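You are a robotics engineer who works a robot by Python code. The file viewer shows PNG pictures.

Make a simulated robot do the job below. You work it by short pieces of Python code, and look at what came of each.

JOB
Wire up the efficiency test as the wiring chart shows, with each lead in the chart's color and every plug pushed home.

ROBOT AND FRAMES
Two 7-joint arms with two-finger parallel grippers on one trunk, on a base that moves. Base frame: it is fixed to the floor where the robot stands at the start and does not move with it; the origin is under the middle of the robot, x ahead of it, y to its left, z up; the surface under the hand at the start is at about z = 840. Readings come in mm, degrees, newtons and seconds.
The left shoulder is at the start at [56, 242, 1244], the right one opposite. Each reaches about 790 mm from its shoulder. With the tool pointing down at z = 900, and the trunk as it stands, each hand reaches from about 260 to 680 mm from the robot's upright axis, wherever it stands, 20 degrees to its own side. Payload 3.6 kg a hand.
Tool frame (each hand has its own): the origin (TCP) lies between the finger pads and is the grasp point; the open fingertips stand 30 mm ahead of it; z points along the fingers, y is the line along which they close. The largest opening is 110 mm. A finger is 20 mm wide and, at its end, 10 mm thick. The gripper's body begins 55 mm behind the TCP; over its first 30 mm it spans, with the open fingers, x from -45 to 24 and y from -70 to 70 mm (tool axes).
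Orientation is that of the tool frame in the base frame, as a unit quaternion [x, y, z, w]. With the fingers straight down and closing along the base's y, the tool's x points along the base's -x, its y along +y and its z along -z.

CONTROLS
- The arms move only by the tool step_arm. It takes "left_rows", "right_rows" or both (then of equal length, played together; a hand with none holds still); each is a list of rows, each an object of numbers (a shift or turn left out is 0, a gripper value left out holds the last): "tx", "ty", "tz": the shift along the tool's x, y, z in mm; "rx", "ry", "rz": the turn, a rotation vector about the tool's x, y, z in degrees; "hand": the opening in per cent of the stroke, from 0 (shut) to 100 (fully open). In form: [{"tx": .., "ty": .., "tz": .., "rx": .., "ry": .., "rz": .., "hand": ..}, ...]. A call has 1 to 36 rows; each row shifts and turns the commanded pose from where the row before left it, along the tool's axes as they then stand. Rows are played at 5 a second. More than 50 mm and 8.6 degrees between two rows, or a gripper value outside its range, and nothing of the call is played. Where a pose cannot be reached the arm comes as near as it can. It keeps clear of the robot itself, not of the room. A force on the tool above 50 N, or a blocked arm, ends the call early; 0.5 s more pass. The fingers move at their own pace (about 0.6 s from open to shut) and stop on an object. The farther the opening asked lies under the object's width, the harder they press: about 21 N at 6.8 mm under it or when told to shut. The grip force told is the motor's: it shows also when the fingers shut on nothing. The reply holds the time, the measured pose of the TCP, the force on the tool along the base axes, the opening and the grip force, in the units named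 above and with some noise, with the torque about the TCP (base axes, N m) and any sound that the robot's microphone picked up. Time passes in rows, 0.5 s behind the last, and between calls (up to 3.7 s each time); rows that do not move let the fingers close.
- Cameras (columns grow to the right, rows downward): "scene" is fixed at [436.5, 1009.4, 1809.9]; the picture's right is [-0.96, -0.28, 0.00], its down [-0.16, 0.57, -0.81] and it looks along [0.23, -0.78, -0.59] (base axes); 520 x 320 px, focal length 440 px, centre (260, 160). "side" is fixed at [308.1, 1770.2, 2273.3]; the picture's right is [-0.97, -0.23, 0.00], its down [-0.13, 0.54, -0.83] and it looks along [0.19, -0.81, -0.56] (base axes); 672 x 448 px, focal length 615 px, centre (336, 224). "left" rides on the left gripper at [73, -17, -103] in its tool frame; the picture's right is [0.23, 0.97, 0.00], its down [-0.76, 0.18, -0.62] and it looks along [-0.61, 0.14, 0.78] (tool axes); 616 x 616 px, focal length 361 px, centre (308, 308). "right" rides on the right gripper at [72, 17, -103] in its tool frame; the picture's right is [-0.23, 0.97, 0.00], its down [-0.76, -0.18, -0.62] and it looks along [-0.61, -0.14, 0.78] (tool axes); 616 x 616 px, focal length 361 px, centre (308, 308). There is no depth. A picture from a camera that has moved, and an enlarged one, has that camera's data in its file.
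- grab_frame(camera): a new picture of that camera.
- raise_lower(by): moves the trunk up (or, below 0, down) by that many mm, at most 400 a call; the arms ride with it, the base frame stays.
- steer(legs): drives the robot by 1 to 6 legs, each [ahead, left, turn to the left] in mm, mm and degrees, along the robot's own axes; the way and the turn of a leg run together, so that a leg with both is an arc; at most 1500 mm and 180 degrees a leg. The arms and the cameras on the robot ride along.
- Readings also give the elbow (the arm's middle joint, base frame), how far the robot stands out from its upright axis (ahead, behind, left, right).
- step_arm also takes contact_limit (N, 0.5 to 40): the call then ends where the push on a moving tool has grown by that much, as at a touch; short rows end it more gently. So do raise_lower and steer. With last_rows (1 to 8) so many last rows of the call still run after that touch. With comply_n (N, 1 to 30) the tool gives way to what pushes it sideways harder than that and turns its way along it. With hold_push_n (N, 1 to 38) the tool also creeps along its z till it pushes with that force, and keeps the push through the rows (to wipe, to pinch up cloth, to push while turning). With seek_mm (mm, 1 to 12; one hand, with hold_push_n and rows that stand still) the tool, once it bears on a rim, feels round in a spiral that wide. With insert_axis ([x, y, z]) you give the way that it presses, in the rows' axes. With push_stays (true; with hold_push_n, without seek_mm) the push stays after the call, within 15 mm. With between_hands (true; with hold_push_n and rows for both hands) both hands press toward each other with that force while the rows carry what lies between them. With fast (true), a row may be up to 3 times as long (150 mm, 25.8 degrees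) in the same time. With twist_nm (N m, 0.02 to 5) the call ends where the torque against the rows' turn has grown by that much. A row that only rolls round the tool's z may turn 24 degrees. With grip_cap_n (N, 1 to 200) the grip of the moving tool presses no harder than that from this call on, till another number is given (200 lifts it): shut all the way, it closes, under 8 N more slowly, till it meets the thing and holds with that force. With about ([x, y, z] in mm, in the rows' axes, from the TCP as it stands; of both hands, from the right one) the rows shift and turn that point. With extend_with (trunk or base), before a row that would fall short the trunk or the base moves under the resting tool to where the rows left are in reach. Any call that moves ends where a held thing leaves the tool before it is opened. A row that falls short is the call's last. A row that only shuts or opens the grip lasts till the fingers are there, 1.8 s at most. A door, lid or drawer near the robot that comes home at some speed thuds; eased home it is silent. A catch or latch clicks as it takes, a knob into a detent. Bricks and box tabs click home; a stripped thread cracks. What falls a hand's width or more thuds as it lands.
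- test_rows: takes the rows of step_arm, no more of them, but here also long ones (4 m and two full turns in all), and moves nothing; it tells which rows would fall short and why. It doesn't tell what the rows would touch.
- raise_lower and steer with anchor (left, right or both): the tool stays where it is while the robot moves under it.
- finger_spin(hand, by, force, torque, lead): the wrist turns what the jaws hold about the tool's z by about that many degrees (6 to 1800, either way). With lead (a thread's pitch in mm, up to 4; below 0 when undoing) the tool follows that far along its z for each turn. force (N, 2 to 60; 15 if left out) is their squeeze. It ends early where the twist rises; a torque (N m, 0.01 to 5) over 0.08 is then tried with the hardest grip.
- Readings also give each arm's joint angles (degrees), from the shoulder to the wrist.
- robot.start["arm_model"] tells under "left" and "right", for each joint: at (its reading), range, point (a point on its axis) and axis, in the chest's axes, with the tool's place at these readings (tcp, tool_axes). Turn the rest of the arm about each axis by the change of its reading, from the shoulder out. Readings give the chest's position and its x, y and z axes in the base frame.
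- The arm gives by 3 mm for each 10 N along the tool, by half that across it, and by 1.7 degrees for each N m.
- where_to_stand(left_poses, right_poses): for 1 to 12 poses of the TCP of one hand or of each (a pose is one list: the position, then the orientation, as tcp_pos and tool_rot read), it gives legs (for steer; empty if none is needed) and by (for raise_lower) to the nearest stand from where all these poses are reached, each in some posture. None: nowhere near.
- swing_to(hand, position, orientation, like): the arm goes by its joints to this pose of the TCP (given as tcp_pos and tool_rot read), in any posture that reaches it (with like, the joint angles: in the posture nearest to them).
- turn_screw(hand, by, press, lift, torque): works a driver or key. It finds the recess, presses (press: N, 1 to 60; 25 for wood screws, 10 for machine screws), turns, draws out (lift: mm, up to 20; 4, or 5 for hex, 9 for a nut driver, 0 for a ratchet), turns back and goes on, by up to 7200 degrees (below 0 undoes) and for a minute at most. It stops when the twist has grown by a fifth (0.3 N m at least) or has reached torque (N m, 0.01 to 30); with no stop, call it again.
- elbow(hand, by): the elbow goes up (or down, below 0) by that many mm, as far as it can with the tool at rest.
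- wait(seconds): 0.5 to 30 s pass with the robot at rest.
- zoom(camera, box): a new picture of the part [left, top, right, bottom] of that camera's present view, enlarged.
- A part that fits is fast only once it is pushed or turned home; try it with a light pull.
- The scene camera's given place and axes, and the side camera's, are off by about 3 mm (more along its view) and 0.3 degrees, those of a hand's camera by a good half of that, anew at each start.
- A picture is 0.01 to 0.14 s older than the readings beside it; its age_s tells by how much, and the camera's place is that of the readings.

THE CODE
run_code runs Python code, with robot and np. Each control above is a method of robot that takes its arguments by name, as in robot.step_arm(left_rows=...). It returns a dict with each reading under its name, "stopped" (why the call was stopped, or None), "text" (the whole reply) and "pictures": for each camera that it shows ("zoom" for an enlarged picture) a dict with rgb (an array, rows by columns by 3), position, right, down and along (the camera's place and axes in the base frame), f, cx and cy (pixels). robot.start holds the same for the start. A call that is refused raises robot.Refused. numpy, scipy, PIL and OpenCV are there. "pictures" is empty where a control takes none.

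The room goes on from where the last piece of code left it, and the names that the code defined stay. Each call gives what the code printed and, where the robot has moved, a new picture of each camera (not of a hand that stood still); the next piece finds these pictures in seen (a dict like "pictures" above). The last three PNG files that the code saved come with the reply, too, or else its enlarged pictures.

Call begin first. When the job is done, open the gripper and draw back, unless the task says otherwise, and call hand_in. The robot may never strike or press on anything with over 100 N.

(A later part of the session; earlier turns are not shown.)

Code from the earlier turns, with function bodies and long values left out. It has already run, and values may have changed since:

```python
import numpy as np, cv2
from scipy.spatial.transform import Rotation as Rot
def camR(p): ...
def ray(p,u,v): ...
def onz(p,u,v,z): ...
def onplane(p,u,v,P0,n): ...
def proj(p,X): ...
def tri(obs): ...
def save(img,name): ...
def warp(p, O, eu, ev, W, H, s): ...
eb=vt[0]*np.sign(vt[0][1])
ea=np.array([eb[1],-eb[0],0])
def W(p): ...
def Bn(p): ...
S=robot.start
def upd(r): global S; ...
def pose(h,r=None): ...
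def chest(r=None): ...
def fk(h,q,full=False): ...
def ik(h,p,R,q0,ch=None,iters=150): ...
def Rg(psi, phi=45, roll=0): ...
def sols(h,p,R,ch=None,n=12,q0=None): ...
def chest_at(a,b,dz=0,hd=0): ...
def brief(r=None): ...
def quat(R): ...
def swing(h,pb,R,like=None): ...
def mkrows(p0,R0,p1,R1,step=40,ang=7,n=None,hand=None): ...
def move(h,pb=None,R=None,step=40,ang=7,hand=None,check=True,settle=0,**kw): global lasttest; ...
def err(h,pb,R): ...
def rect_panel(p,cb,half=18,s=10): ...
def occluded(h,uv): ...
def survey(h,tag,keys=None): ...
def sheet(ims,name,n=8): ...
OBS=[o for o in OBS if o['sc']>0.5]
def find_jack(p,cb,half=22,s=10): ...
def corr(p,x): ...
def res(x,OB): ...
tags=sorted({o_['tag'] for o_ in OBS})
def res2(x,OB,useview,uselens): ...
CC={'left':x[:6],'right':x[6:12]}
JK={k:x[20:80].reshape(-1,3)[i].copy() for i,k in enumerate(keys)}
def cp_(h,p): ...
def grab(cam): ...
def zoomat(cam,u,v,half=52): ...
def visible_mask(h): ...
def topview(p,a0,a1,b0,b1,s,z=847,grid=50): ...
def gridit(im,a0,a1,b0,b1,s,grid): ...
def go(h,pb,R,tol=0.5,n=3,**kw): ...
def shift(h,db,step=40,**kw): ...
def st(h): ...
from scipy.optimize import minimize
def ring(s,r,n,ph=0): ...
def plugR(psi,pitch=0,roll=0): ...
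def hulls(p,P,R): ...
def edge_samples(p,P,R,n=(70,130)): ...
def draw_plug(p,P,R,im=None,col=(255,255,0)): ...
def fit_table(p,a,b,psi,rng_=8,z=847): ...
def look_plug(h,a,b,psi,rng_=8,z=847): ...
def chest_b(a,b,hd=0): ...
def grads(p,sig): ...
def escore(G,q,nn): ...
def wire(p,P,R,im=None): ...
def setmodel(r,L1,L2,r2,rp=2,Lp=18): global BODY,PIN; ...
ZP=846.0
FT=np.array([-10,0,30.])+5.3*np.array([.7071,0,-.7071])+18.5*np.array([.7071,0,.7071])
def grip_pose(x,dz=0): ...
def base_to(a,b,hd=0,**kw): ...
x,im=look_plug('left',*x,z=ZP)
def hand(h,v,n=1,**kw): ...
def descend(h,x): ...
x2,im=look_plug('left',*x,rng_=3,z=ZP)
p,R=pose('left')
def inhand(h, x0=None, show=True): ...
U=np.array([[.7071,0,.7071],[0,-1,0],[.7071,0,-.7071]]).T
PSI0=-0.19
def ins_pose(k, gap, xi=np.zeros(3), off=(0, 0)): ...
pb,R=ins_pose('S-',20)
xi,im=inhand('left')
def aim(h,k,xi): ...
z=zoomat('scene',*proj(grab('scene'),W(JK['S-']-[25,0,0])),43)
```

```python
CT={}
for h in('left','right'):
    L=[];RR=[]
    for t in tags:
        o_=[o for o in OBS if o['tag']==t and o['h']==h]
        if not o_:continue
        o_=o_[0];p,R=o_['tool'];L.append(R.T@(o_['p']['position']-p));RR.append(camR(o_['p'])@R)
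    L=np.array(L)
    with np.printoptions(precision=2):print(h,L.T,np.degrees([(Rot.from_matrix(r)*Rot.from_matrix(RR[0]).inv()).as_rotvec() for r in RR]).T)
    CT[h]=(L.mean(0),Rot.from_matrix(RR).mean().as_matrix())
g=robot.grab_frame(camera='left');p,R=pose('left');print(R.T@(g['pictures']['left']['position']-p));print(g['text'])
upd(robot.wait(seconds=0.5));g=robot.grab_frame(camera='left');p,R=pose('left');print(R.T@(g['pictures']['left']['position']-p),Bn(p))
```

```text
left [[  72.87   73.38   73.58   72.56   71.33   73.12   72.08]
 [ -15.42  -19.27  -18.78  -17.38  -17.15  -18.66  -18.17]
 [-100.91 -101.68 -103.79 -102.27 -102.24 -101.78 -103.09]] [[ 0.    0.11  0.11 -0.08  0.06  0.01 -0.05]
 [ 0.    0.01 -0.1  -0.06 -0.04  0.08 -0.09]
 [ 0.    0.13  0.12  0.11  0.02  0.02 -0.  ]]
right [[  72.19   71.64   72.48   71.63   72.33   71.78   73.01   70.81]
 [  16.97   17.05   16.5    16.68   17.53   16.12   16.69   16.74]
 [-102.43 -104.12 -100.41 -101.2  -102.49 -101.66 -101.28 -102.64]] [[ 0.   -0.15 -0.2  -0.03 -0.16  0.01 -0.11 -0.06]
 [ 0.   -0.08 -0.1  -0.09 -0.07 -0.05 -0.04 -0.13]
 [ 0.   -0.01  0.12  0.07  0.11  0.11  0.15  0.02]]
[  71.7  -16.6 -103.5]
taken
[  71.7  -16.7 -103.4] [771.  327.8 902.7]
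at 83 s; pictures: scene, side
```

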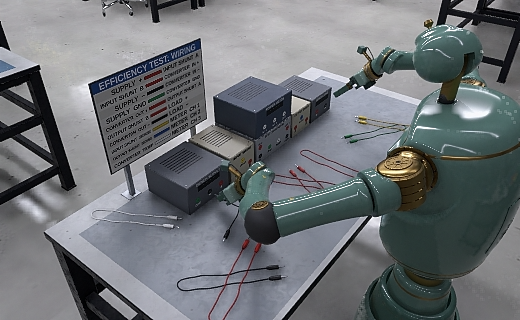

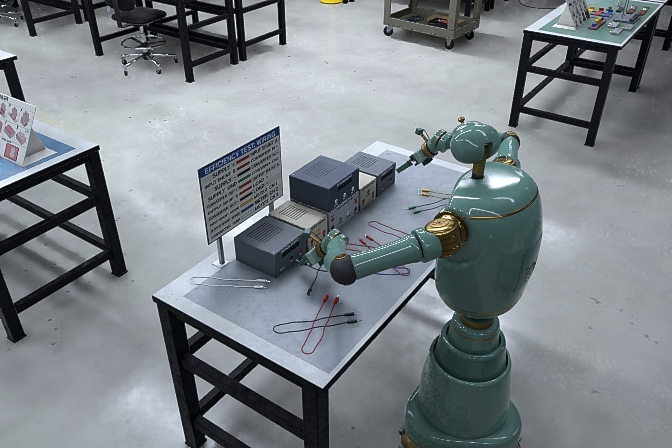

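```python
CT['left']=(np.array([72.7,-17.4,-102.6]),CT['left'][1]);CT['right']=(np.array([72.1,16.8,-102.3]),CT['right'][1])
def camtool(h,z):
    # the same picture, with the camera's place in the tool frame
    q=dict(z);q['position']=CT[h][0];q['right'],q['down'],q['along']=CT[h][1];return corr(q,CC[h])
def inhand(h,x0=None):
    g=camtool(h,grab(h));zz=camtool(h,zoomat(h,*proj(g,FT-8*U[:,0]),80))
    def PR(x): return FT+U@x[:3],U@Rot.from_euler('ZY',[x[4],-x[3]],degrees=True).as_matrix()
    def es(x):
        q,nn=edge_samples(zz,*PR(x));lim=proj(zz,PR(x)[0]-3*U[:,0])[1]
        keep=q[:,1]<lim;return q[keep],nn[keep]
    x=np.zeros(5) if x0 is None else np.array(x0,float)
    G=grads(zz,4);best=min(((-escore(G,*es(x+[ds,dy,0,0,0])),ds,dy) for ds in np.arange(-6,6.1,.5) for dy in(-1,-.5,0,.5,1)));x=x+[best[1],best[2],0,0,0]
    for sg in(2.5,1.5):
        G=grads(zz,sg);ff=lambda y:np.array([y[0],y[1],x[2],x[3],y[2]])
        f=lambda y:-escore(G,*es(ff(y)))+2e-3*y[2]**2
        y=x[[0,1,4]];s=minimize(f,y,method='Nelder-Mead',options=dict(initial_simplex=np.r_[[y],y+np.diag([.4,.3,1])],maxfev=400));x=ff(s.x)
    print('inhand',x,round(-s.fun,2));return x,draw_plug(zz,*PR(x)),zz
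xi,im,zz=inhand('left');save(im,'a.png')
zs=zoomat('scene',*proj(grab('scene'),W(JK['S-']-[25,0,0])),43)
save(cv2.resize(zs['rgb'][90:210,190:340],None,fx=5,fy=5,interpolation=cv2.INTER_CUBIC),'b.png')
print(proj(zs,W(JK['S-'])),proj(zs,W(JK['S+'])),proj(zs,W(JK['SG'])))
```

```text
inhand [-0.6  0.7  0.   0.   1. ] 0.18
[224.  140.2] [292.4  88.9] [153.  193.3]
at 83 s; pictures: a.png, b.png
```

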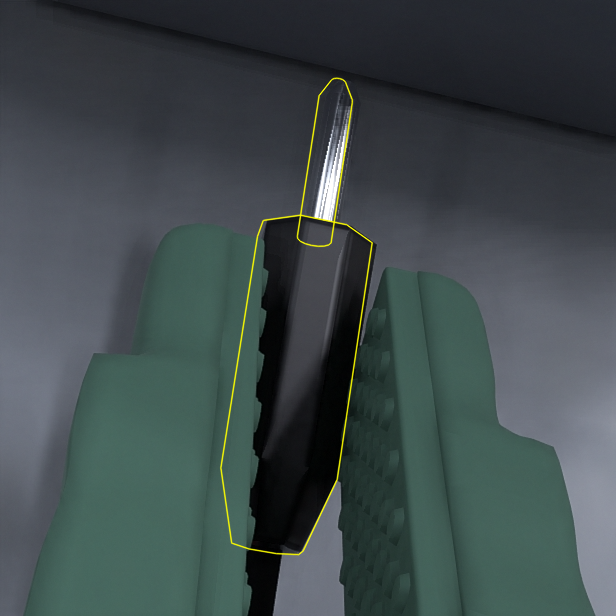

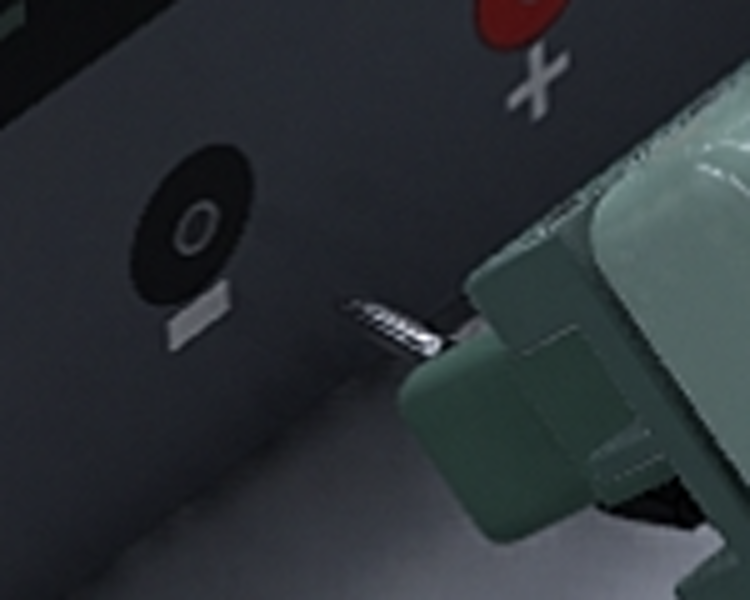

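```python
j0=proj(zs,W(JK['S-']));print([proj(zs,W(JK['S-']+d))-j0 for d in ([-20.7,0,0],[0,1,0],[0,0,1])],np.array([257,149.6])-[229.2,135.6])
def campose(h,ks):
    # tool pose from jacks seen by its camera, fused with both readings
    raw=robot.grab_frame(camera=h)['pictures'][h];p,R=pose(h)
    Rc=camR(raw).T@CT[h][1];R=Rot.from_matrix([R,Rc]).mean().as_matrix();p=(p+raw['position']-R@CT[h][0])/2
    g=cp_(h,raw);A=np.eye(3)/0.6**2;b=A@p;vis=[]
    for k in ks:
        uv=proj(g,W(JK[k]))
        if not(20<uv[0]<596 and 20<uv[1]<300):continue
        z=zoomat(h,*uv,56);X,sc,v=find_jack(z,JK[k],half=14)
        if sc<0.5 or np.linalg.norm(X-JK[k])>5:print('no',k,round(sc,2));continue
        o,d=ray(camtool(h,z),*proj(z,W(X)));o=R@o;d=R@d;M=(np.eye(3)-np.outer(d,d))/(0.15 if k==ks[0] else 0.25)**2
        A=A+M;b=b+M@(W(JK[k])-o)
    p2=np.linalg.solve(A,b);return p2,R,Bn(p2-p)
p,R,dd=campose('left',['S-','S+','SG']);print(dd)
xi=np.array([-0.6,0.3,0,0,0]);print('tip-jack',Bn(p+R@(FT+U@(xi[:3]+[18,0,0])))-JK['S-'],Bn(R@U[:,0])*57.3)
```

```text
[array([28.4, 15.2]), array([-1.3,  1. ]), array([-0.1, -1.4])] [27.8 14. ]
[-0.4  0.4 -0.3]
tip-jack [-20.6  -0.6   1. ] [57.3 -0.2  0.1]
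at 83 s; pictures: 307_zoom.png, 308_zoom.png, 309_zoom.png
```

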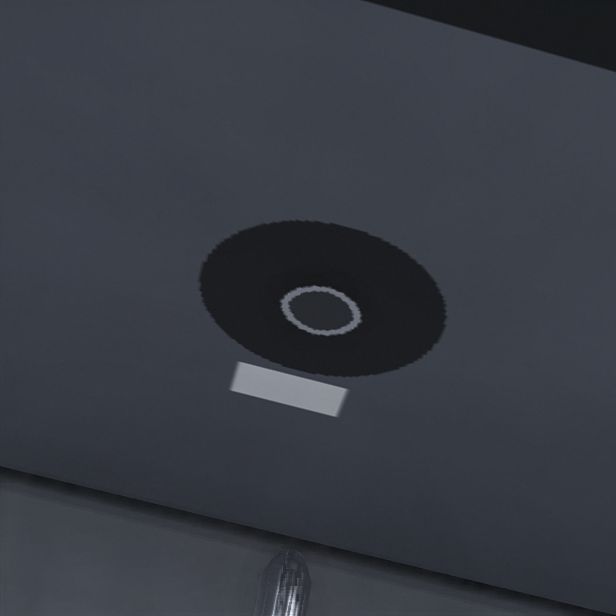

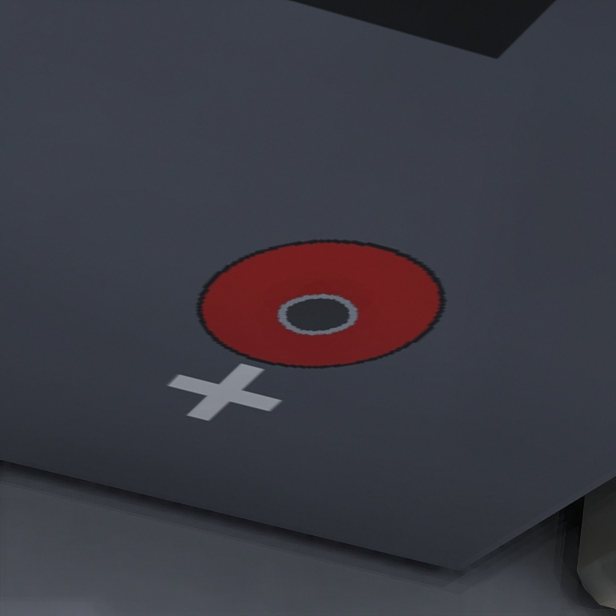

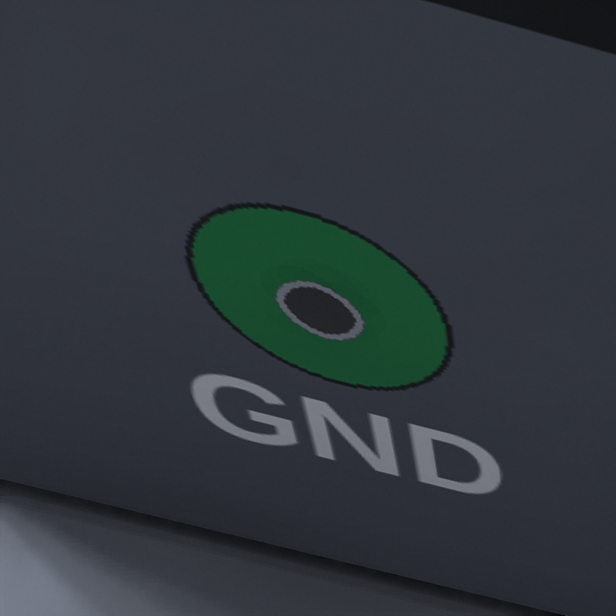

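```python
xi=np.array([-0.6,0.3,-0.5,0,0])
def tiprel(h,k,xi,ks=None):
    p,R,dd=campose(h,ks or [k]);return Bn(p+R@(FT+U@(xi[:3]+[18,0,0])))-JK[k]
def tipq(h,k,xi):
    p,R=pose(h);return Bn(p+R@(FT+U@(xi[:3]+[18,0,0])))-JK[k]
shift('left',[16,0.55,-0.5],step=6,contact_limit=4,settle=1)
e=tiprel('left','S-',xi,['S-','S+','SG']);print(e)
shift('left',[0,-e[1],-e[2]])
for i in range(8):
    r=shift('left',[1.5,0,0],step=.75,contact_limit=4);print(tipq('left','S-',xi),Bn(S['left_contact_force']),r['stopped'])
    if r['stopped']:break
z=zoomat('left',315,190,70);save(z['rgb'],'a.png')
```

```text
[-4.3  1.1 -0.4]
[-2.7 -1.  -0.6] [-0.5  0.9  1.1] None
[-1.9 -1.   0. ] [ 0.6 -0.1  0.4] None
[-1.4 -1.1 -0.1] [ 0.6 -0.3  0.1] None
[ 1.5 -0.4 -0.7] [-1.5  1.6  1.1] None
[ 1.9 -0.4 -0.5] [-3.   1.1  1.4] None
[ 4.5 -0.5  0.6] [-2.3  1.4  1.2] None
[ 5.7 -0.4  0. ] [-3.5  0.1  2.7] None
[ 5.8 -0.3  0.2] [-2.8  0.5  0.9] None
at 92 s; pictures: scene, left, side, a.png
```

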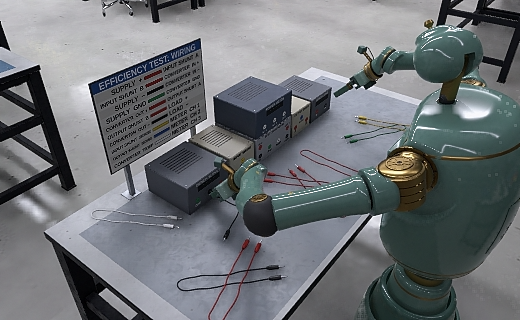

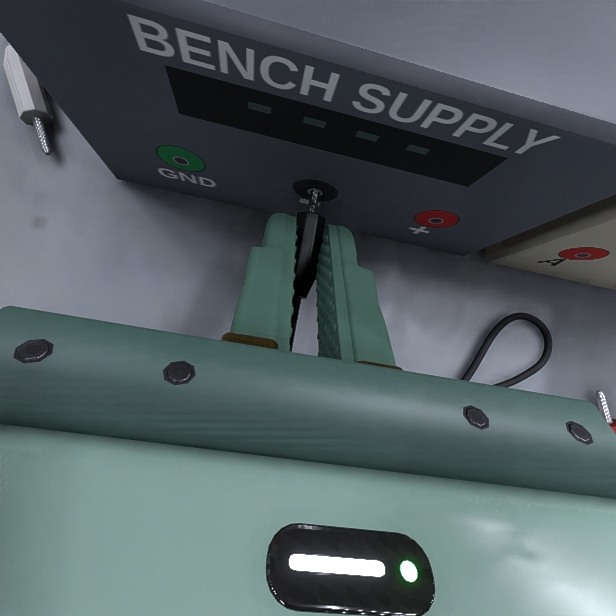

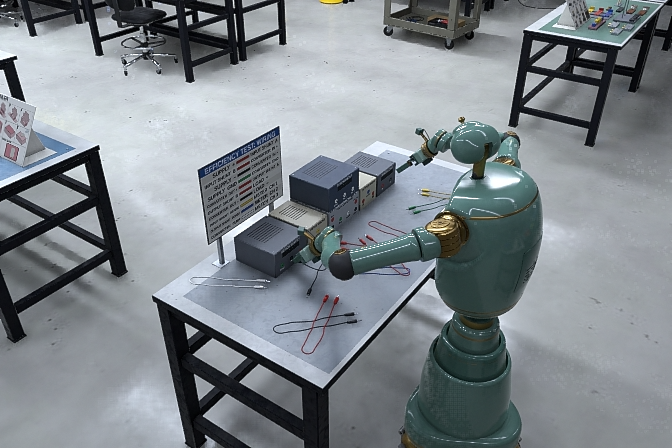

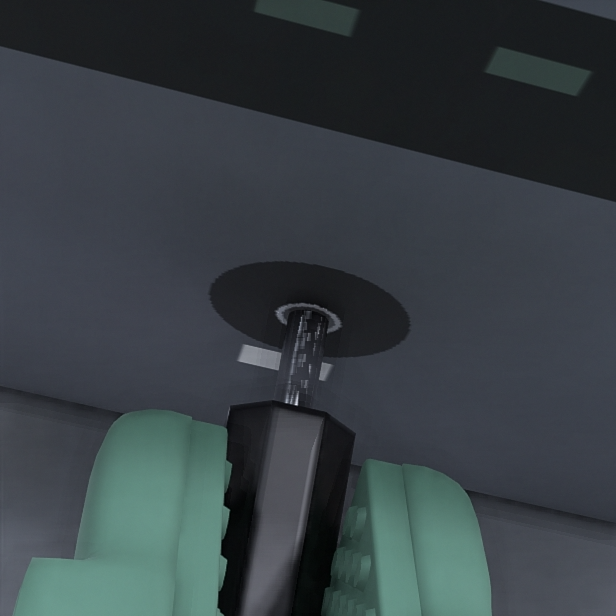

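```python
for i in range(12):
    r=shift('left',[1.5,0,0],step=.75,contact_limit=6,settle=2);F=Bn(S['left_contact_force']);print(tipq('left','S-',xi),F,r['stopped'],[ (k,v) for k,v in r.items() if 'sound' in k or 'hear' in k or 'micro' in k])
    if r['stopped'] or F[0]<-13:break
print(r['text'])
z=zoomat('left',315,210,55);save(z['rgb'],'a.png')
```

```text
[9.1 0.3 1.5] [-3.   2.4  0.5] None []
[ 9.9 -0.3  2. ] [-3.2  2.4  0.7] None []
[10.4 -0.3  1.8] [-3.7  2.5  3.4] None []
[12.4 -0.3  0.9] [-7.4  2.9  2.9] None []
[12.5  0.4  0.7] [-9.5  2.1  3.9] None []
[16.2  1.4  0.3] [-8.5  4.5  4.1] None []
[15.1 -1.   1.3] [-7.3  3.   2.2] None [('heard', 'snap')]
[17.5  0.5 -0.2] [-9.   2.7  1.6] None []
[17.6  0.4 -0.2] [-13.3   2.8   4.5] None []
time_s: 102.9
left_tcp_pos: [872.5, 13.4, 902.0]
left_tool_rot: [0.909, -0.17, 0.373, 0.07]
left_contact_force: [-11.4, 7.4, 4.5]
left_mean force: [-12.32, 7.19, 3.97]
left_moment: [0.09, 0.12, 0.11]
left_finger_gap: 11.0
left_gripper_force: 20.8
left_joint angles: [84.0, 46.7, -99.1, 94.5, 48.6, -57.8, -90.8]
left_elbow: [635.5, 311.6, 1134.0]
right_tcp_pos: [533.4, -488.1, 1079.6]
right_tool_rot: [0.908, -0.17, 0.376, 0.071]
right_contact_force: [-0.6, 0.4, -0.7]
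right_mean force: [-0.16, -0.04, -0.02]
right_moment: [-0.01, 0.01, 0.0]
right_finger_gap: 110.0
right_gripper_force: 0.1
right_joint angles: [74.8, 77.6, -60.4, 131.9, 78.9, -85.1, -98.5]
right_elbow: [151.7, -566.7, 1171.8]
left joints allow a turn about the tool's z of: [110.0, -350.0]
trunk travel left (down, up): [-310.0, 453.0]
robot x, y, heading: [199.0, -3.7, -21.2]
stands out: [652.0, 324.0, 520.0, 610.0]
chest position: [243.1, -22.1, 1196.9]
chest axes: [[0.9248, -0.3548, -0.1374], [0.3582, 0.9337, -0.0001], [0.1283, -0.0491, 0.9905]]
at 103 s; pictures: scene, left, side, a.png
```

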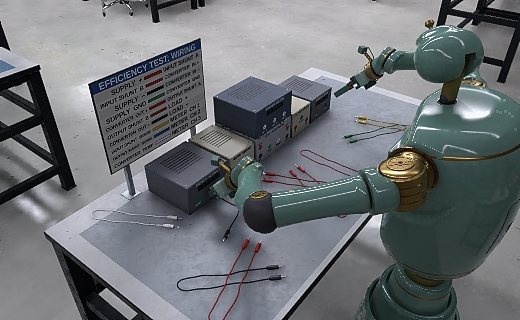

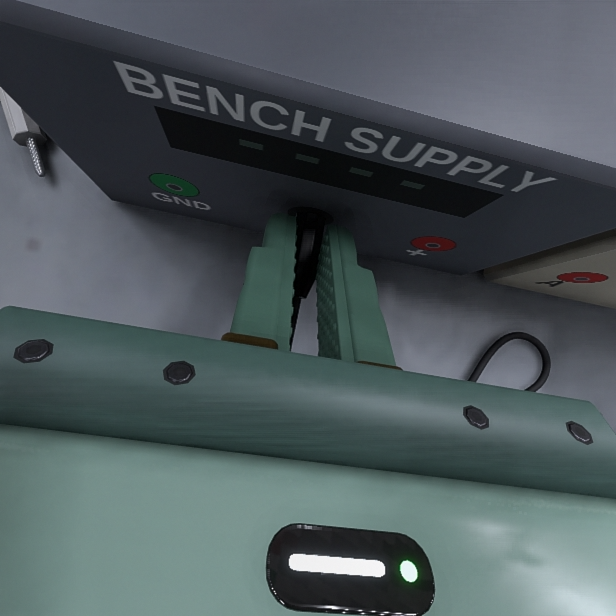

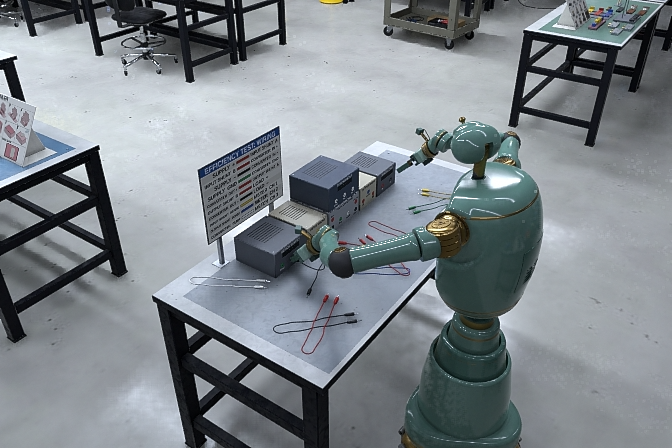

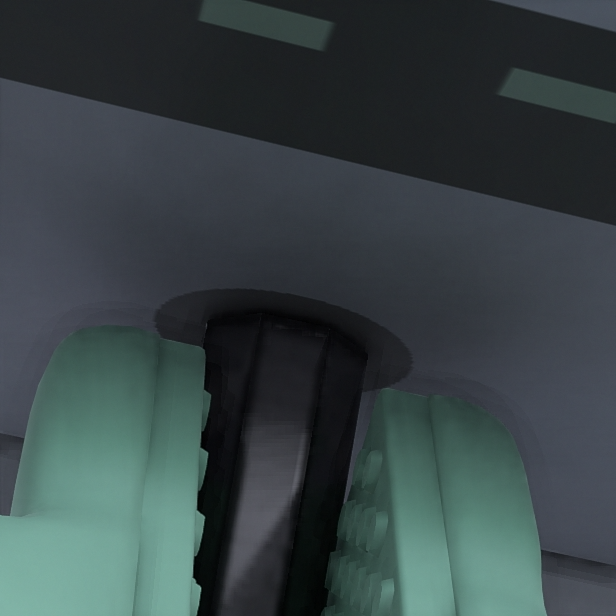

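```python
def Fm(h):
    return Bn(S.get(h+'_mean force',S[h+'_contact_force']))
r=shift('left',[1.0,0,0],step=.5,contact_limit=6,settle=2);print(tipq('left','S-',xi),Fm('left'),r.get('heard'))
for i in range(6):
    r=shift('left',[-1.3,0,0],step=.7,settle=3);print(tipq('left','S-',xi),Fm('left'),r.get('heard'))
    if Fm('left')[0]>1.5:break
z1=zoomat('left',315,210,55)
r=shift('left',[3,0,0],step=.7,settle=3,contact_limit=12);print(tipq('left','S-',xi),Fm('left'),r.get('heard'))
save(z1['rgb'],'a.png')
```

```text
[17.6  0.4 -0.3] [-16.1   3.6   5.2] None
[17.6  0.4 -0.3] [-14.5   3.2   3.6] None
[17.7  0.5 -0.4] [-11.3   2.5   3.6] None
[17.7  0.5 -0.4] [-10.9   2.4   3.6] None
[17.7  0.4 -0.3] [-3.8  1.6  1.3] None
[17.7  0.4 -0.2] [-2.6 -0.1  1.6] None
[17.7  0.4 -0.2] [ 2.3 -0.3  1.2] None
[17.5  0.4 -0.3] [-1.8  2.2  2.5] None
at 112 s; pictures: scene, side, a.png
```

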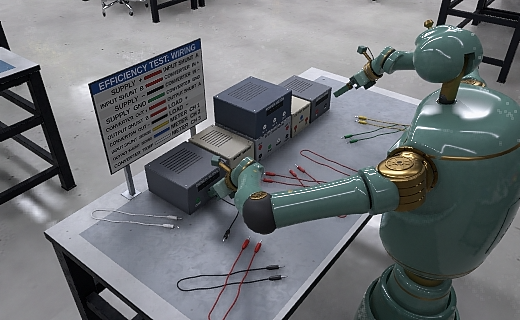

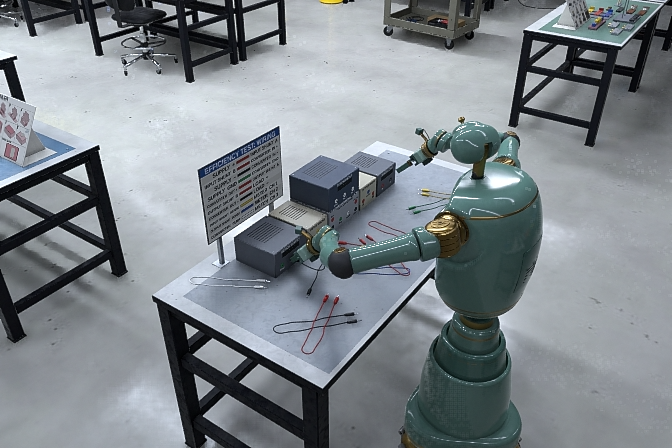

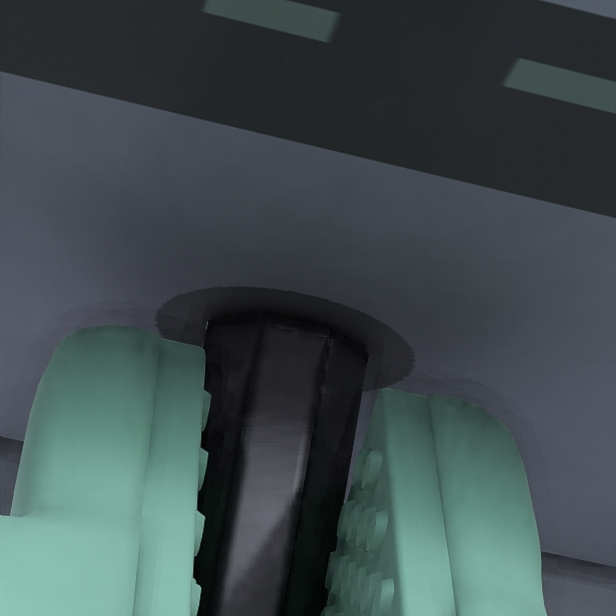

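```python
def release(h):
    hand(h,24,3)
    r=shift(h,[-10,0,18],step=6,contact_limit=5)
    r=shift(h,[-40,0,50],step=20,settle=1)
release('left');brief()
g=grab('left');z=zoomat('left',*proj(g,W(JK['S-']-[15,0,0])),60);save(z['rgb'],'a.png')
z=zoomat('scene',*proj(grab('scene'),W(JK['S-']-[60,0,0])),70);save(z['rgb'],'b.png')
```

```text
t 116.7 stopped: None | base [186.9  68.7] 0.0 chest [ 236.    67.9 1196.4]
  left [758.8 328.  968.5] F [-0.   0.3 -0.3] gap 26.0 g 0.0 q [90, 56, -97, 113, 56, -70, -86]
  right [ 674.3 -261.3 1078.2] F [0. 0. 1.] gap 110.0 g 0.0 q [75, 78, -60, 132, 79, -85, -98]
at 117 s; pictures: scene, left, side, a.png, b.png
```

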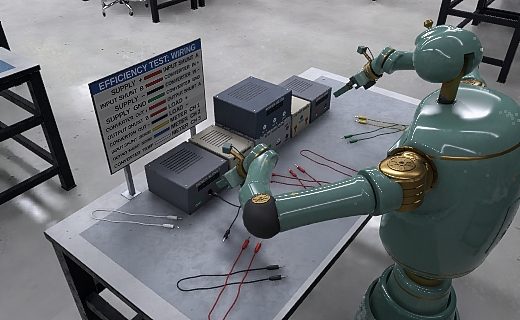

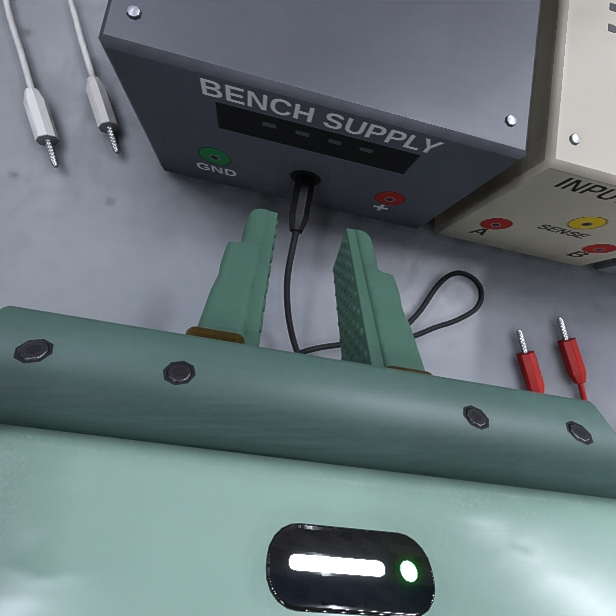

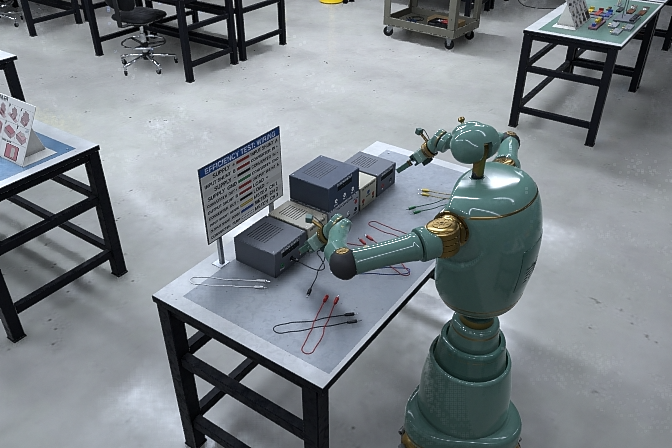

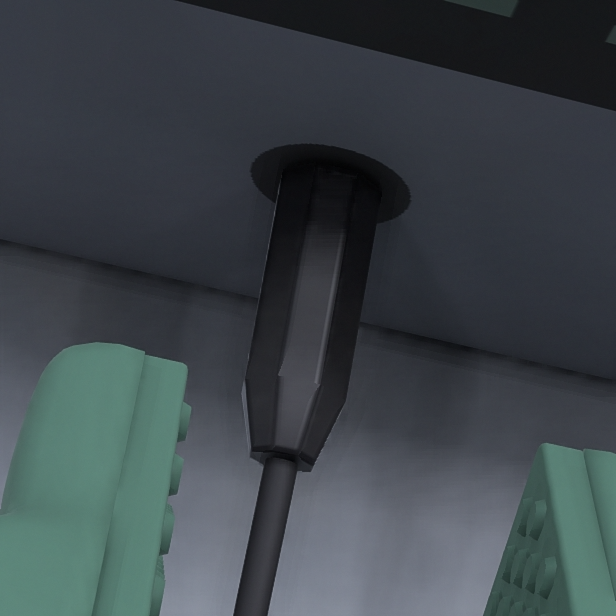

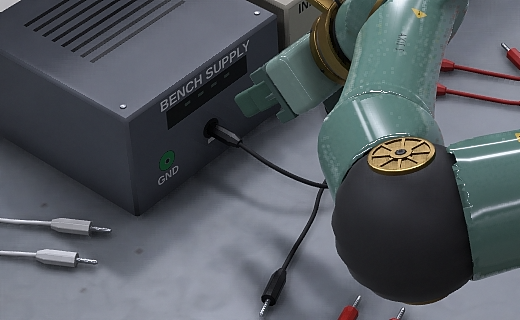

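```python
def fused(h):
    raw=robot.grab_frame(camera=h)['pictures'][h];p,R=pose(h)
    Rc=camR(raw).T@CT[h][1];R=Rot.from_matrix([R,Rc]).mean().as_matrix();return (p+raw['position']-R@CT[h][0])/2,R
def hover(h,x,dz=60,hand_=26,via=None,rng_=8):
    pb,R=grip_pose(x,dz)
    if via is not None: move(h,via,R,hand=hand_)
    move(h,pb,R,hand=hand_,settle=2)
    x,im=look_plug(h,*x,rng_=rng_,z=ZP);print('elbow',Bn(S[h+'_elbow']),np.round(S[h+'_joint angles']));return x,im
def plug_in_tool(h,x,rng_=4):
    x2,im=look_plug(h,*x,rng_=rng_,z=ZP);g=robot.grab_frame(camera=h)['pictures'][h]
    R=camR(g).T@CT[h][1];p=g['position']-R@CT[h][0]
    return x2,U.T@(R.T@(W([x2[0],x2[1],ZP])-p)-FT),R,im
def pick(h,x,lift=50):
    pb,R=grip_pose(x,12);r=move(h,pb,R,step=12,contact_limit=5,settle=2)
    if r['stopped']: brief();raise RuntimeError('touch')
    x2,e,Rn,im0=plug_in_tool(h,x);print('at +12',e)
    d=Bn(Rn@U@[e[0],e[1],0]);R2=Rg(x2[2]);p,_=pose(h)
    move(h,Bn(p)+[d[0],d[1],-5],R2,step=4,check=False,contact_limit=4)
    r=shift(h,[0,0,-11],step=1.2,contact_limit=2.0)
    x3,e,Rn,im0=plug_in_tool(h,x2);print('down',e,Bn(pose(h)[0])[2],Bn(S[h+'_contact_force']))
    if e[2]<-2.2 or abs(e[0])>3 or abs(e[1])>4: save(im0,'a.png');raise RuntimeError('not placed')
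    shift(h,[0,0,0.4]);hand(h,0,3);print('gap',S[h+'_finger_gap'],Bn(S[h+'_contact_force']))
    shift(h,[0,0,12],step=4);shift(h,[0,0,lift-12],step=12,settle=1)
    xi,im,_=inhand(h);print('gap',S[h+'_finger_gap'],Bn(S[h+'_contact_force']))
    return xi,im
x,im=hover('left',[686.7,429.5,112],via=[690,380,980]);save(im,'a.png')
z=zoomat('scene',*proj(grab('scene'),W([730,330,860])),70);save(z['rgb'],'b.png')
```

```text
plug [686.7 429.7 111.9] 0.57
elbow [ 542.9  433.7 1186.7] [  99.   28. -118.   75.  132. -134.   28.]
at 121 s; pictures: scene, left, side, a.png, b.png
```

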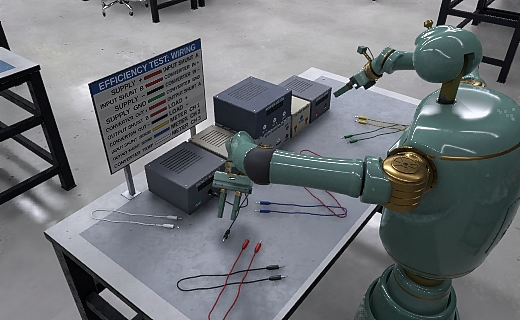

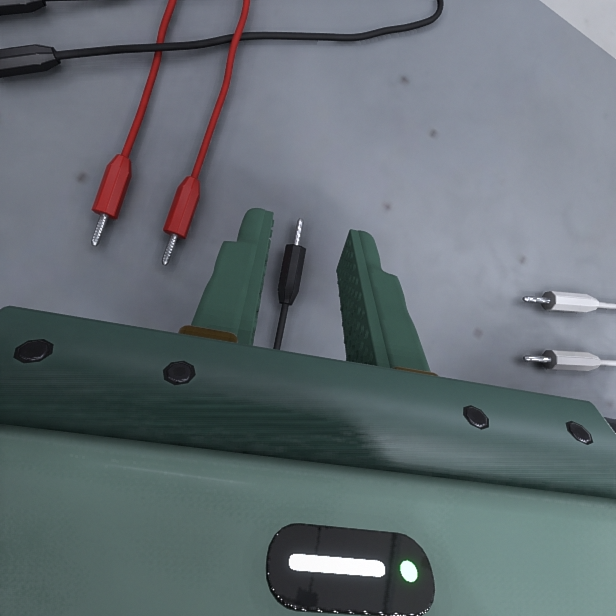

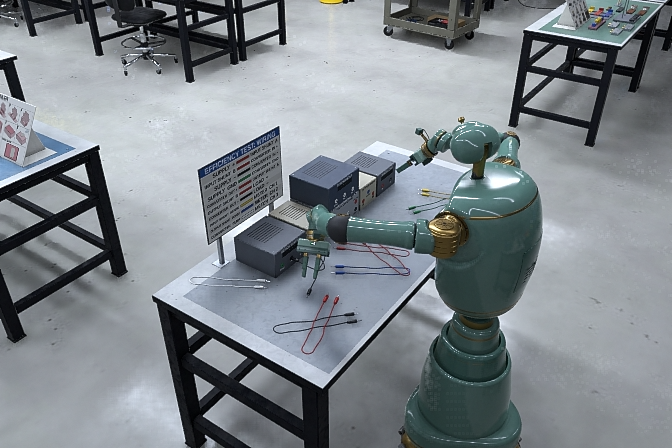

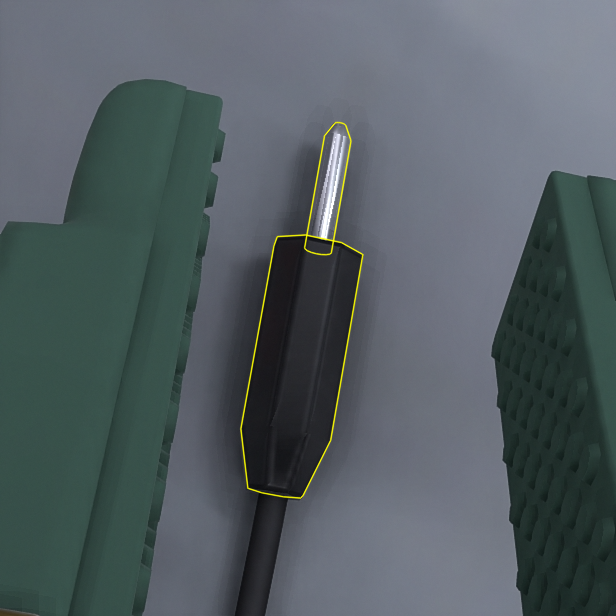

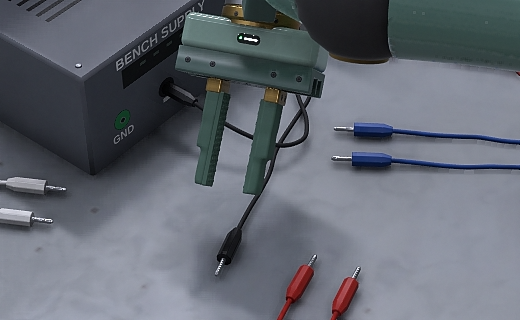

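```python
xi,im=pick('left',x);save(im,'a.png')
move('left',[640,330,935],Rg(40),step=20,ang=6)
move('left',[670,200,935],Rg(0),step=20,ang=6,settle=1);brief()
z=zoomat('scene',*proj(grab('scene'),W([730,250,860])),70);save(z['rgb'],'b.png')
```

```text
plug [687.1 428.3 112. ] 0.44
at +12 [ -2.3   1.6 -12.4]
STOPPED stopped in row 9 (left hand): the force on the tool changed by as much as was asked; the commanded pose now lies on the row's line, as far along as the tool got
plug [687.3 430.  112. ] 0.4
down [0.3 0.6 0.9] 868.1 [0.1 0.  0.8]
gap 11.1 [0.2 0.2 2.8]
inhand [ 1.   0.1  0.   0.  -0. ] 0.22
gap 11.1 [ 0.  -0.3 -0.7]
t 136.3 stopped: None | base [186.9  68.7] 0.0 chest [ 235.9   68.5 1196.8]
  left [670.9 199.9 934.4] F [-0.2  0.9  0.3] gap 11.1 g 20.9 q [91, 37, -109, 125, 55, -96, -49]
  right [ 674.1 -261.  1078.5] F [-0.9  0.2  0.1] gap 110.0 g 0.0 q [75, 78, -60, 132, 79, -85, -98]
at 136 s; pictures: scene, left, side, a.png, b.png
```

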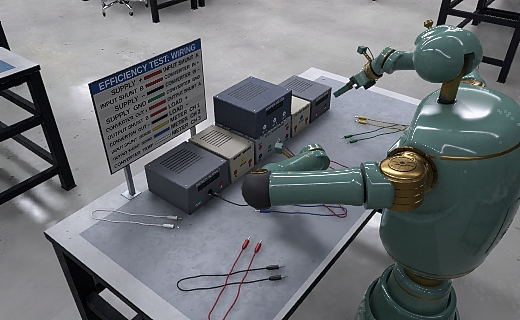

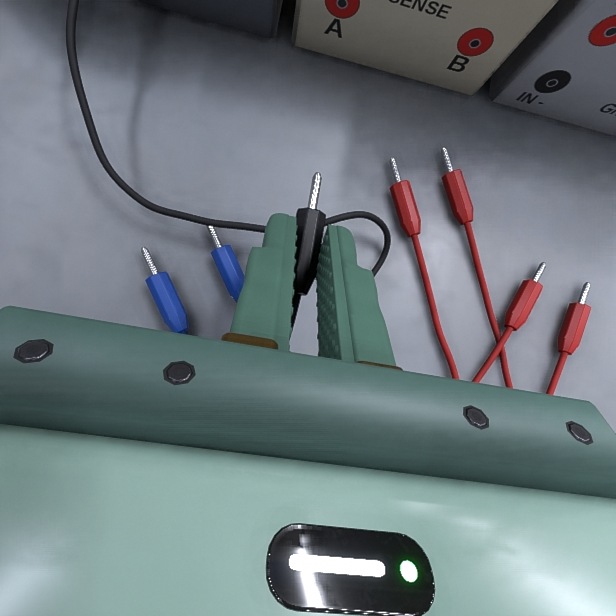

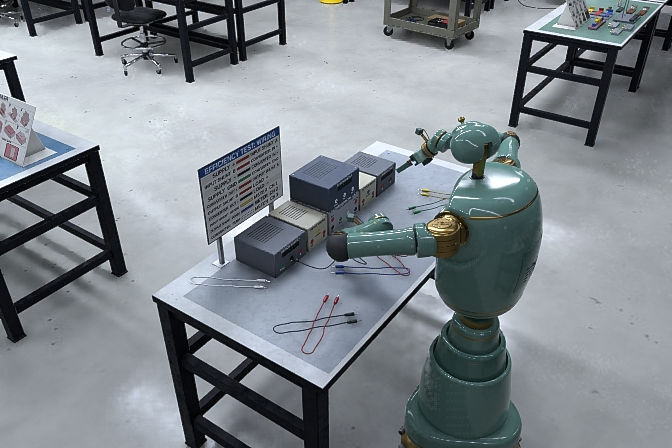

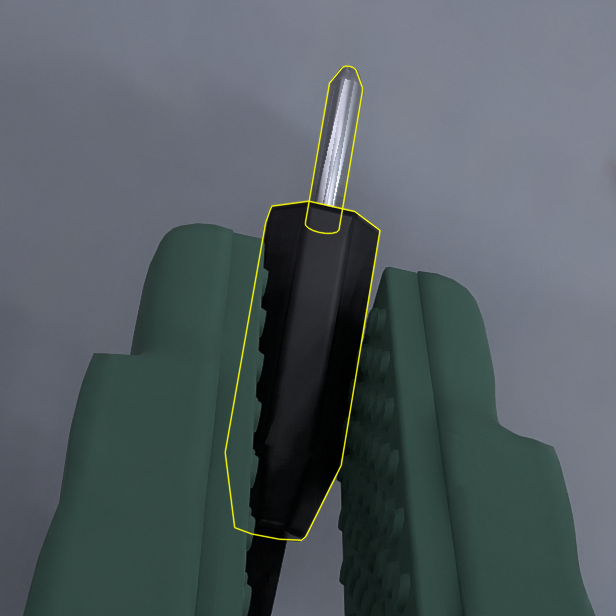

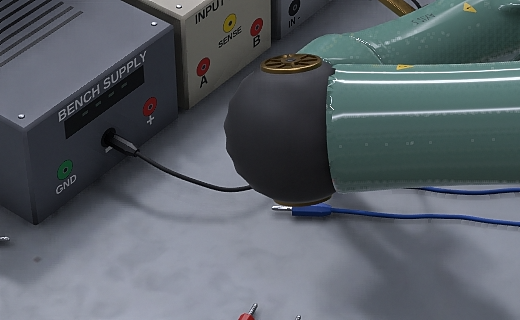

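```python
LOG={}
def approach(h,k,xi,ks=None,via=True):
    pb,R=ins_pose(k,20,xi)
    if via: move(h,pb+[-25,0,25],R,step=20,ang=6)
    r=move(h,pb,R,step=10,settle=2,contact_limit=5)
    if r['stopped']: brief();raise RuntimeError('touch')
    x2,im,_=inhand(h,xi);e=tiprel(h,k,xi,ks);print('tip',e,'F',Fm(h));return e,im
def insert(h,k,xi,e,ks=None,fmax=15):
    r=shift(h,[-5-e[0],-e[1],-e[2]],step=5,contact_limit=4,settle=2)
    if r['stopped']: brief();raise RuntimeError('touch')
    for i in range(3):
        e=tiprel(h,k,xi,ks);print('tip',e)
        if np.hypot(e[1],e[2])<0.45:break
        shift(h,[0,-e[1]*.9,-e[2]*.9],settle=1)
    return push(h,k,xi,fmax,first=-e[0]-1.5)
def push(h,k,xi,fmax=15,first=0):
    snap=False
    if first>0: shift(h,[first,0,0],step=1,contact_limit=3)
    for i in range(22):
        r=shift(h,[1.6,0,0],step=.8,contact_limit=7,settle=2);F=Fm(h);t=tipq(h,k,xi)
        if r.get('heard'): snap=snap or 'snap' in r['heard']
        print(round(t[0],1),F,r.get('heard') or '',end=' | ')
        if t[0]<4.5 and F[0]<-5.5: print('\nBLOCKED at the rim');return False
        if F[0]<-fmax: break
        if t[0]>21: break
        if np.hypot(F[1],F[2])>4 and t[0]>4: shift(h,[0,F[1]*.08,F[2]*.08])
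    print('\nsnap',snap,'depth',t[0]);LOG[k]=(snap,round(float(t[0]),1),F)
    return snap and t[0]>15.5
def relax(h,k,xi):
    # take the push off, pull lightly, and come back to no load
    for i in range(8):
        F=Fm(h)
        if F[0]>1.0:break
        d=min(max((2.2-F[0])*0.2,0.6),2.5);shift(h,[-d,F[1]*.08,F[2]*.08],step=.8,settle=3)
    print('pull',Fm(h),tipq(h,k,xi));shift(h,[2.2,0,0],step=.8,settle=3);print('rest',Fm(h),tipq(h,k,xi))
def check_pic(h,k,name='a.png'):
    g=grab(h);z=zoomat(h,*proj(g,W(JK[k]-[12,0,0])),56);save(z['rgb'],name)
xi[2]=-0.2
e,im=approach('left','IN-',xi,['IN-','CG','IB','IN+'])
ok=insert('left','IN-',xi,e,['IN-','CG','IB','IN+'])
if ok: relax('left','IN-',xi);release('left')
check_pic('left','IN-')
```

```text
inhand [ 1.1  0.2 -0.2  0.   0.2] 0.2
tip [-21.9  -1.3  -1.5] F [ 0.1 -0.  -0.7]
tip [-5.1 -0.   0.2]
-1.5 [-0.4  0.2 -0.2]  | 0.9 [-1.8  0.7  1.6]  | 1.4 [-2.4  0.1  1.9]  | 3.9 [-1.8 -1.1  1.5]  | 4.1 [-2.6 -0.3  1.5]  | 5.4 [-3.6  0.5  1.2]  | 7.9 [-2.4 -1.3  1.5]  | 10.4 [-2.1 -1.1  1. ]  | 11.9 [-5.9  1.1  3.1]  | 12.5 [-7.2  2.4  3.2]  | 12.9 [-9.5  0.9  1.7]  | 13.4 [-10.9   1.8   1.6]  | 17.1 [-7.5  0.8  3.2] snap | 17.3 [-9.   2.   1.6]  | 17.4 [-13.8   2.7   1.9]  | 17.4 [-15.2   2.5   1.8]  | 
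snap True depth 17.448998171944595
pull [ 3.3 -2.7 -1.1] [17.3  0.   1.3]
rest [ 0.6 -1.9 -1.1] [17.4  0.   1.3]
at 177 s; pictures: scene, left, side, a.png
```

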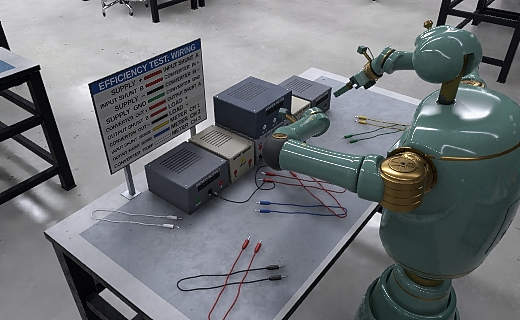

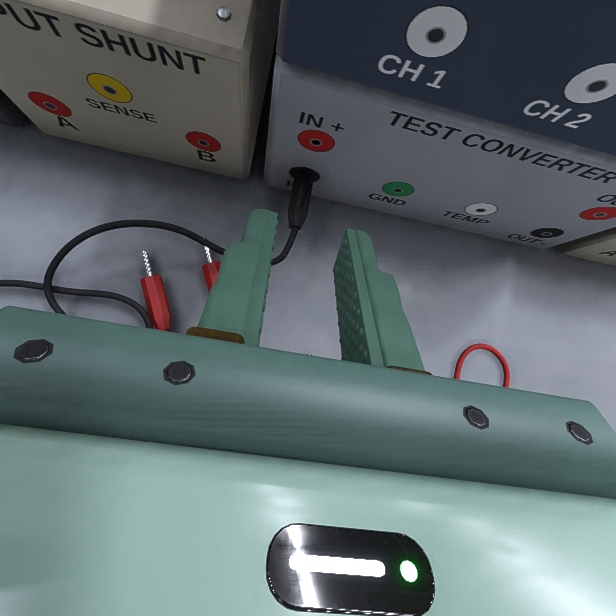

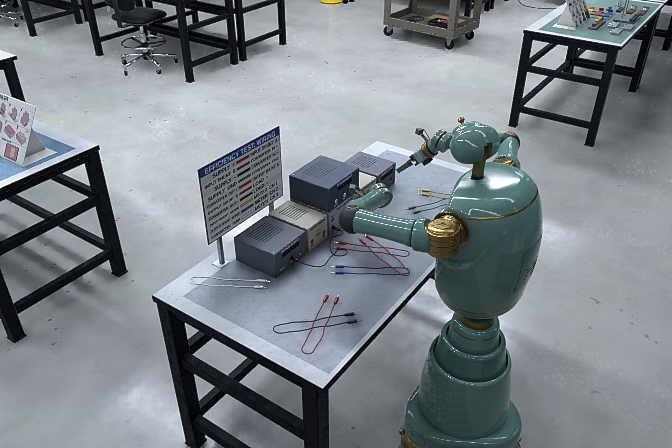

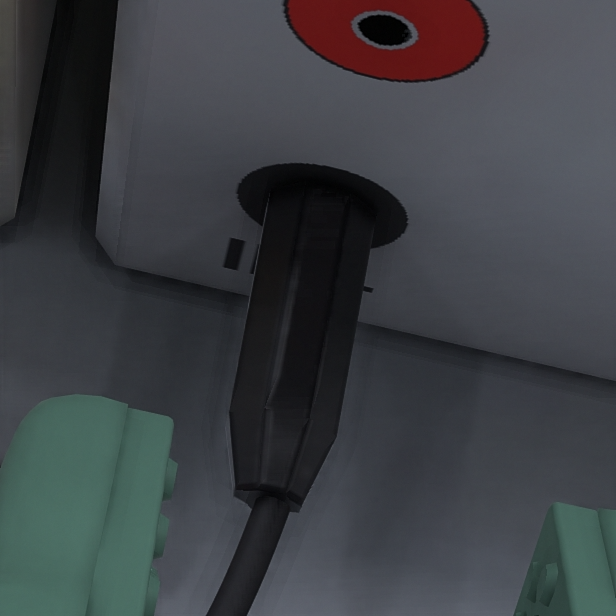

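```python
move('left',[640,130,1040],Rg(0,45),hand=100,settle=1)
g=grab('left');z=zoomat('left',300,200,150);save(z['rgb'],'a.png')
z=zoomat('scene',*proj(grab('scene'),W([730,150,860])),65);save(z['rgb'],'b.png')
```

```text
at 178 s; pictures: scene, left, side, a.png, b.png
```

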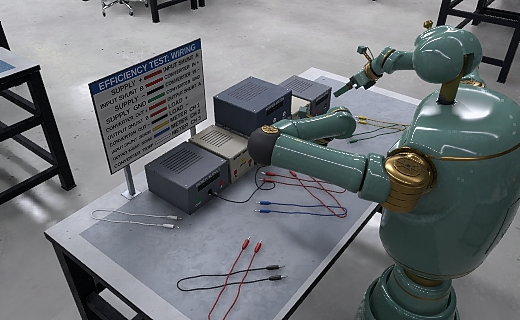

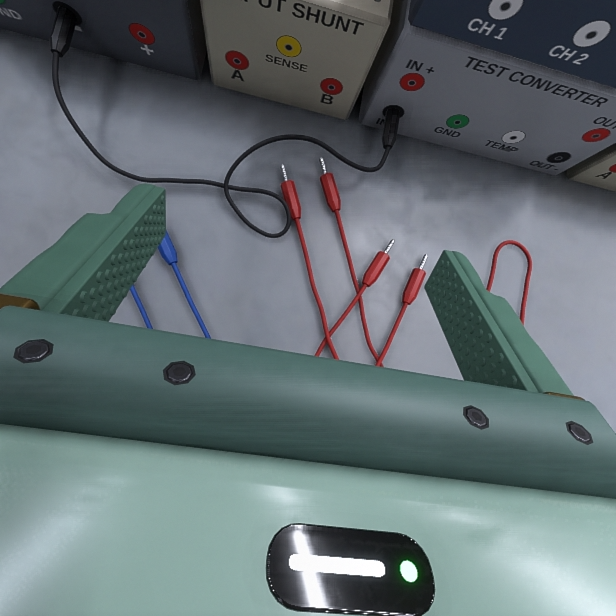

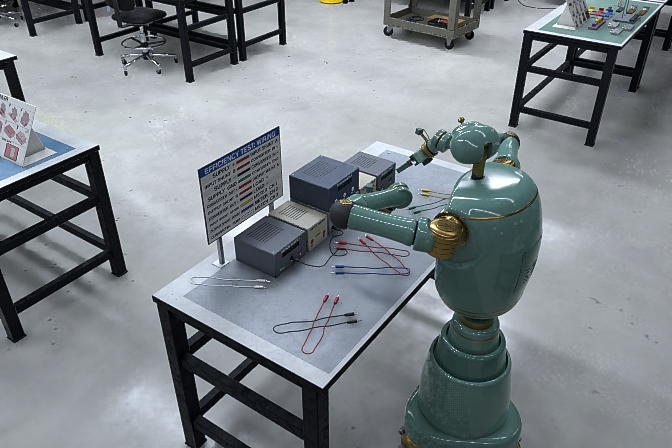

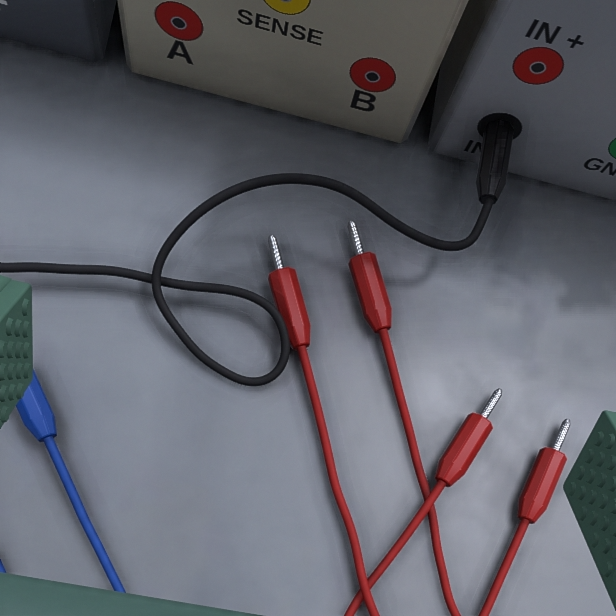

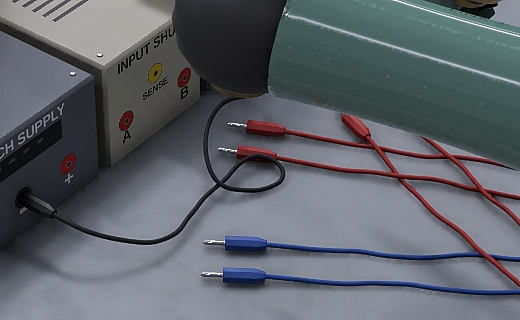

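```python
def mosaic(views,a0=390,a1=1150,b0=-730,b1=730,s=0.85,z=843):
    acc=np.zeros((int((a1-a0)*s),int((b1-b0)*s),3),np.float32);best=np.zeros(acc.shape[:2],np.float32)
    for h,g in views:
        im=warp(g,W([a1,b1,z]),-eb,-ea,acc.shape[1],acc.shape[0],s)
        m=visible_mask(h)[...,0];m=cv2.distanceTransform(np.pad(m,1),cv2.DIST_L2,3)[1:-1,1:-1]
        w=warp(dict(g,rgb=m),W([a1,b1,z]),-eb,-ea,acc.shape[1],acc.shape[0],s)
        k=w>np.maximum(best,1);acc[k]=im[k];best[k]=w[k]
    return gridit(acc.astype(np.uint8),a0,a1,b0,b1,s,100)
V=[]
for pb,phi in(([600,130,1130],55),([560,480,1130],65),([660,540,1150],35)):
    move('left',pb,Rg(0,phi),settle=1);V.append(('left',grab('left')))
    if pb[1]==480: gL=V[-1][1];zL=zoomat('left',*proj(gL,W([560,500,843])),120)
move('left',[620,380,1100],Rg(0,45))
for pb,phi in(([600,-150,1130],65),([560,-430,1130],65),([640,-450,1130],45)):
    move('right',pb,Rg(0,phi),settle=1);V.append(('right',grab('right')))
zR=zoomat('right',*proj(V[-1][1],W([640,-500,843])),120)
save(mosaic(V),'a.png');save(np.hstack([zL['rgb'],zR['rgb']]),'b.png')
```

```text
at 190 s; pictures: scene, right, left, side, a.png, b.png
```

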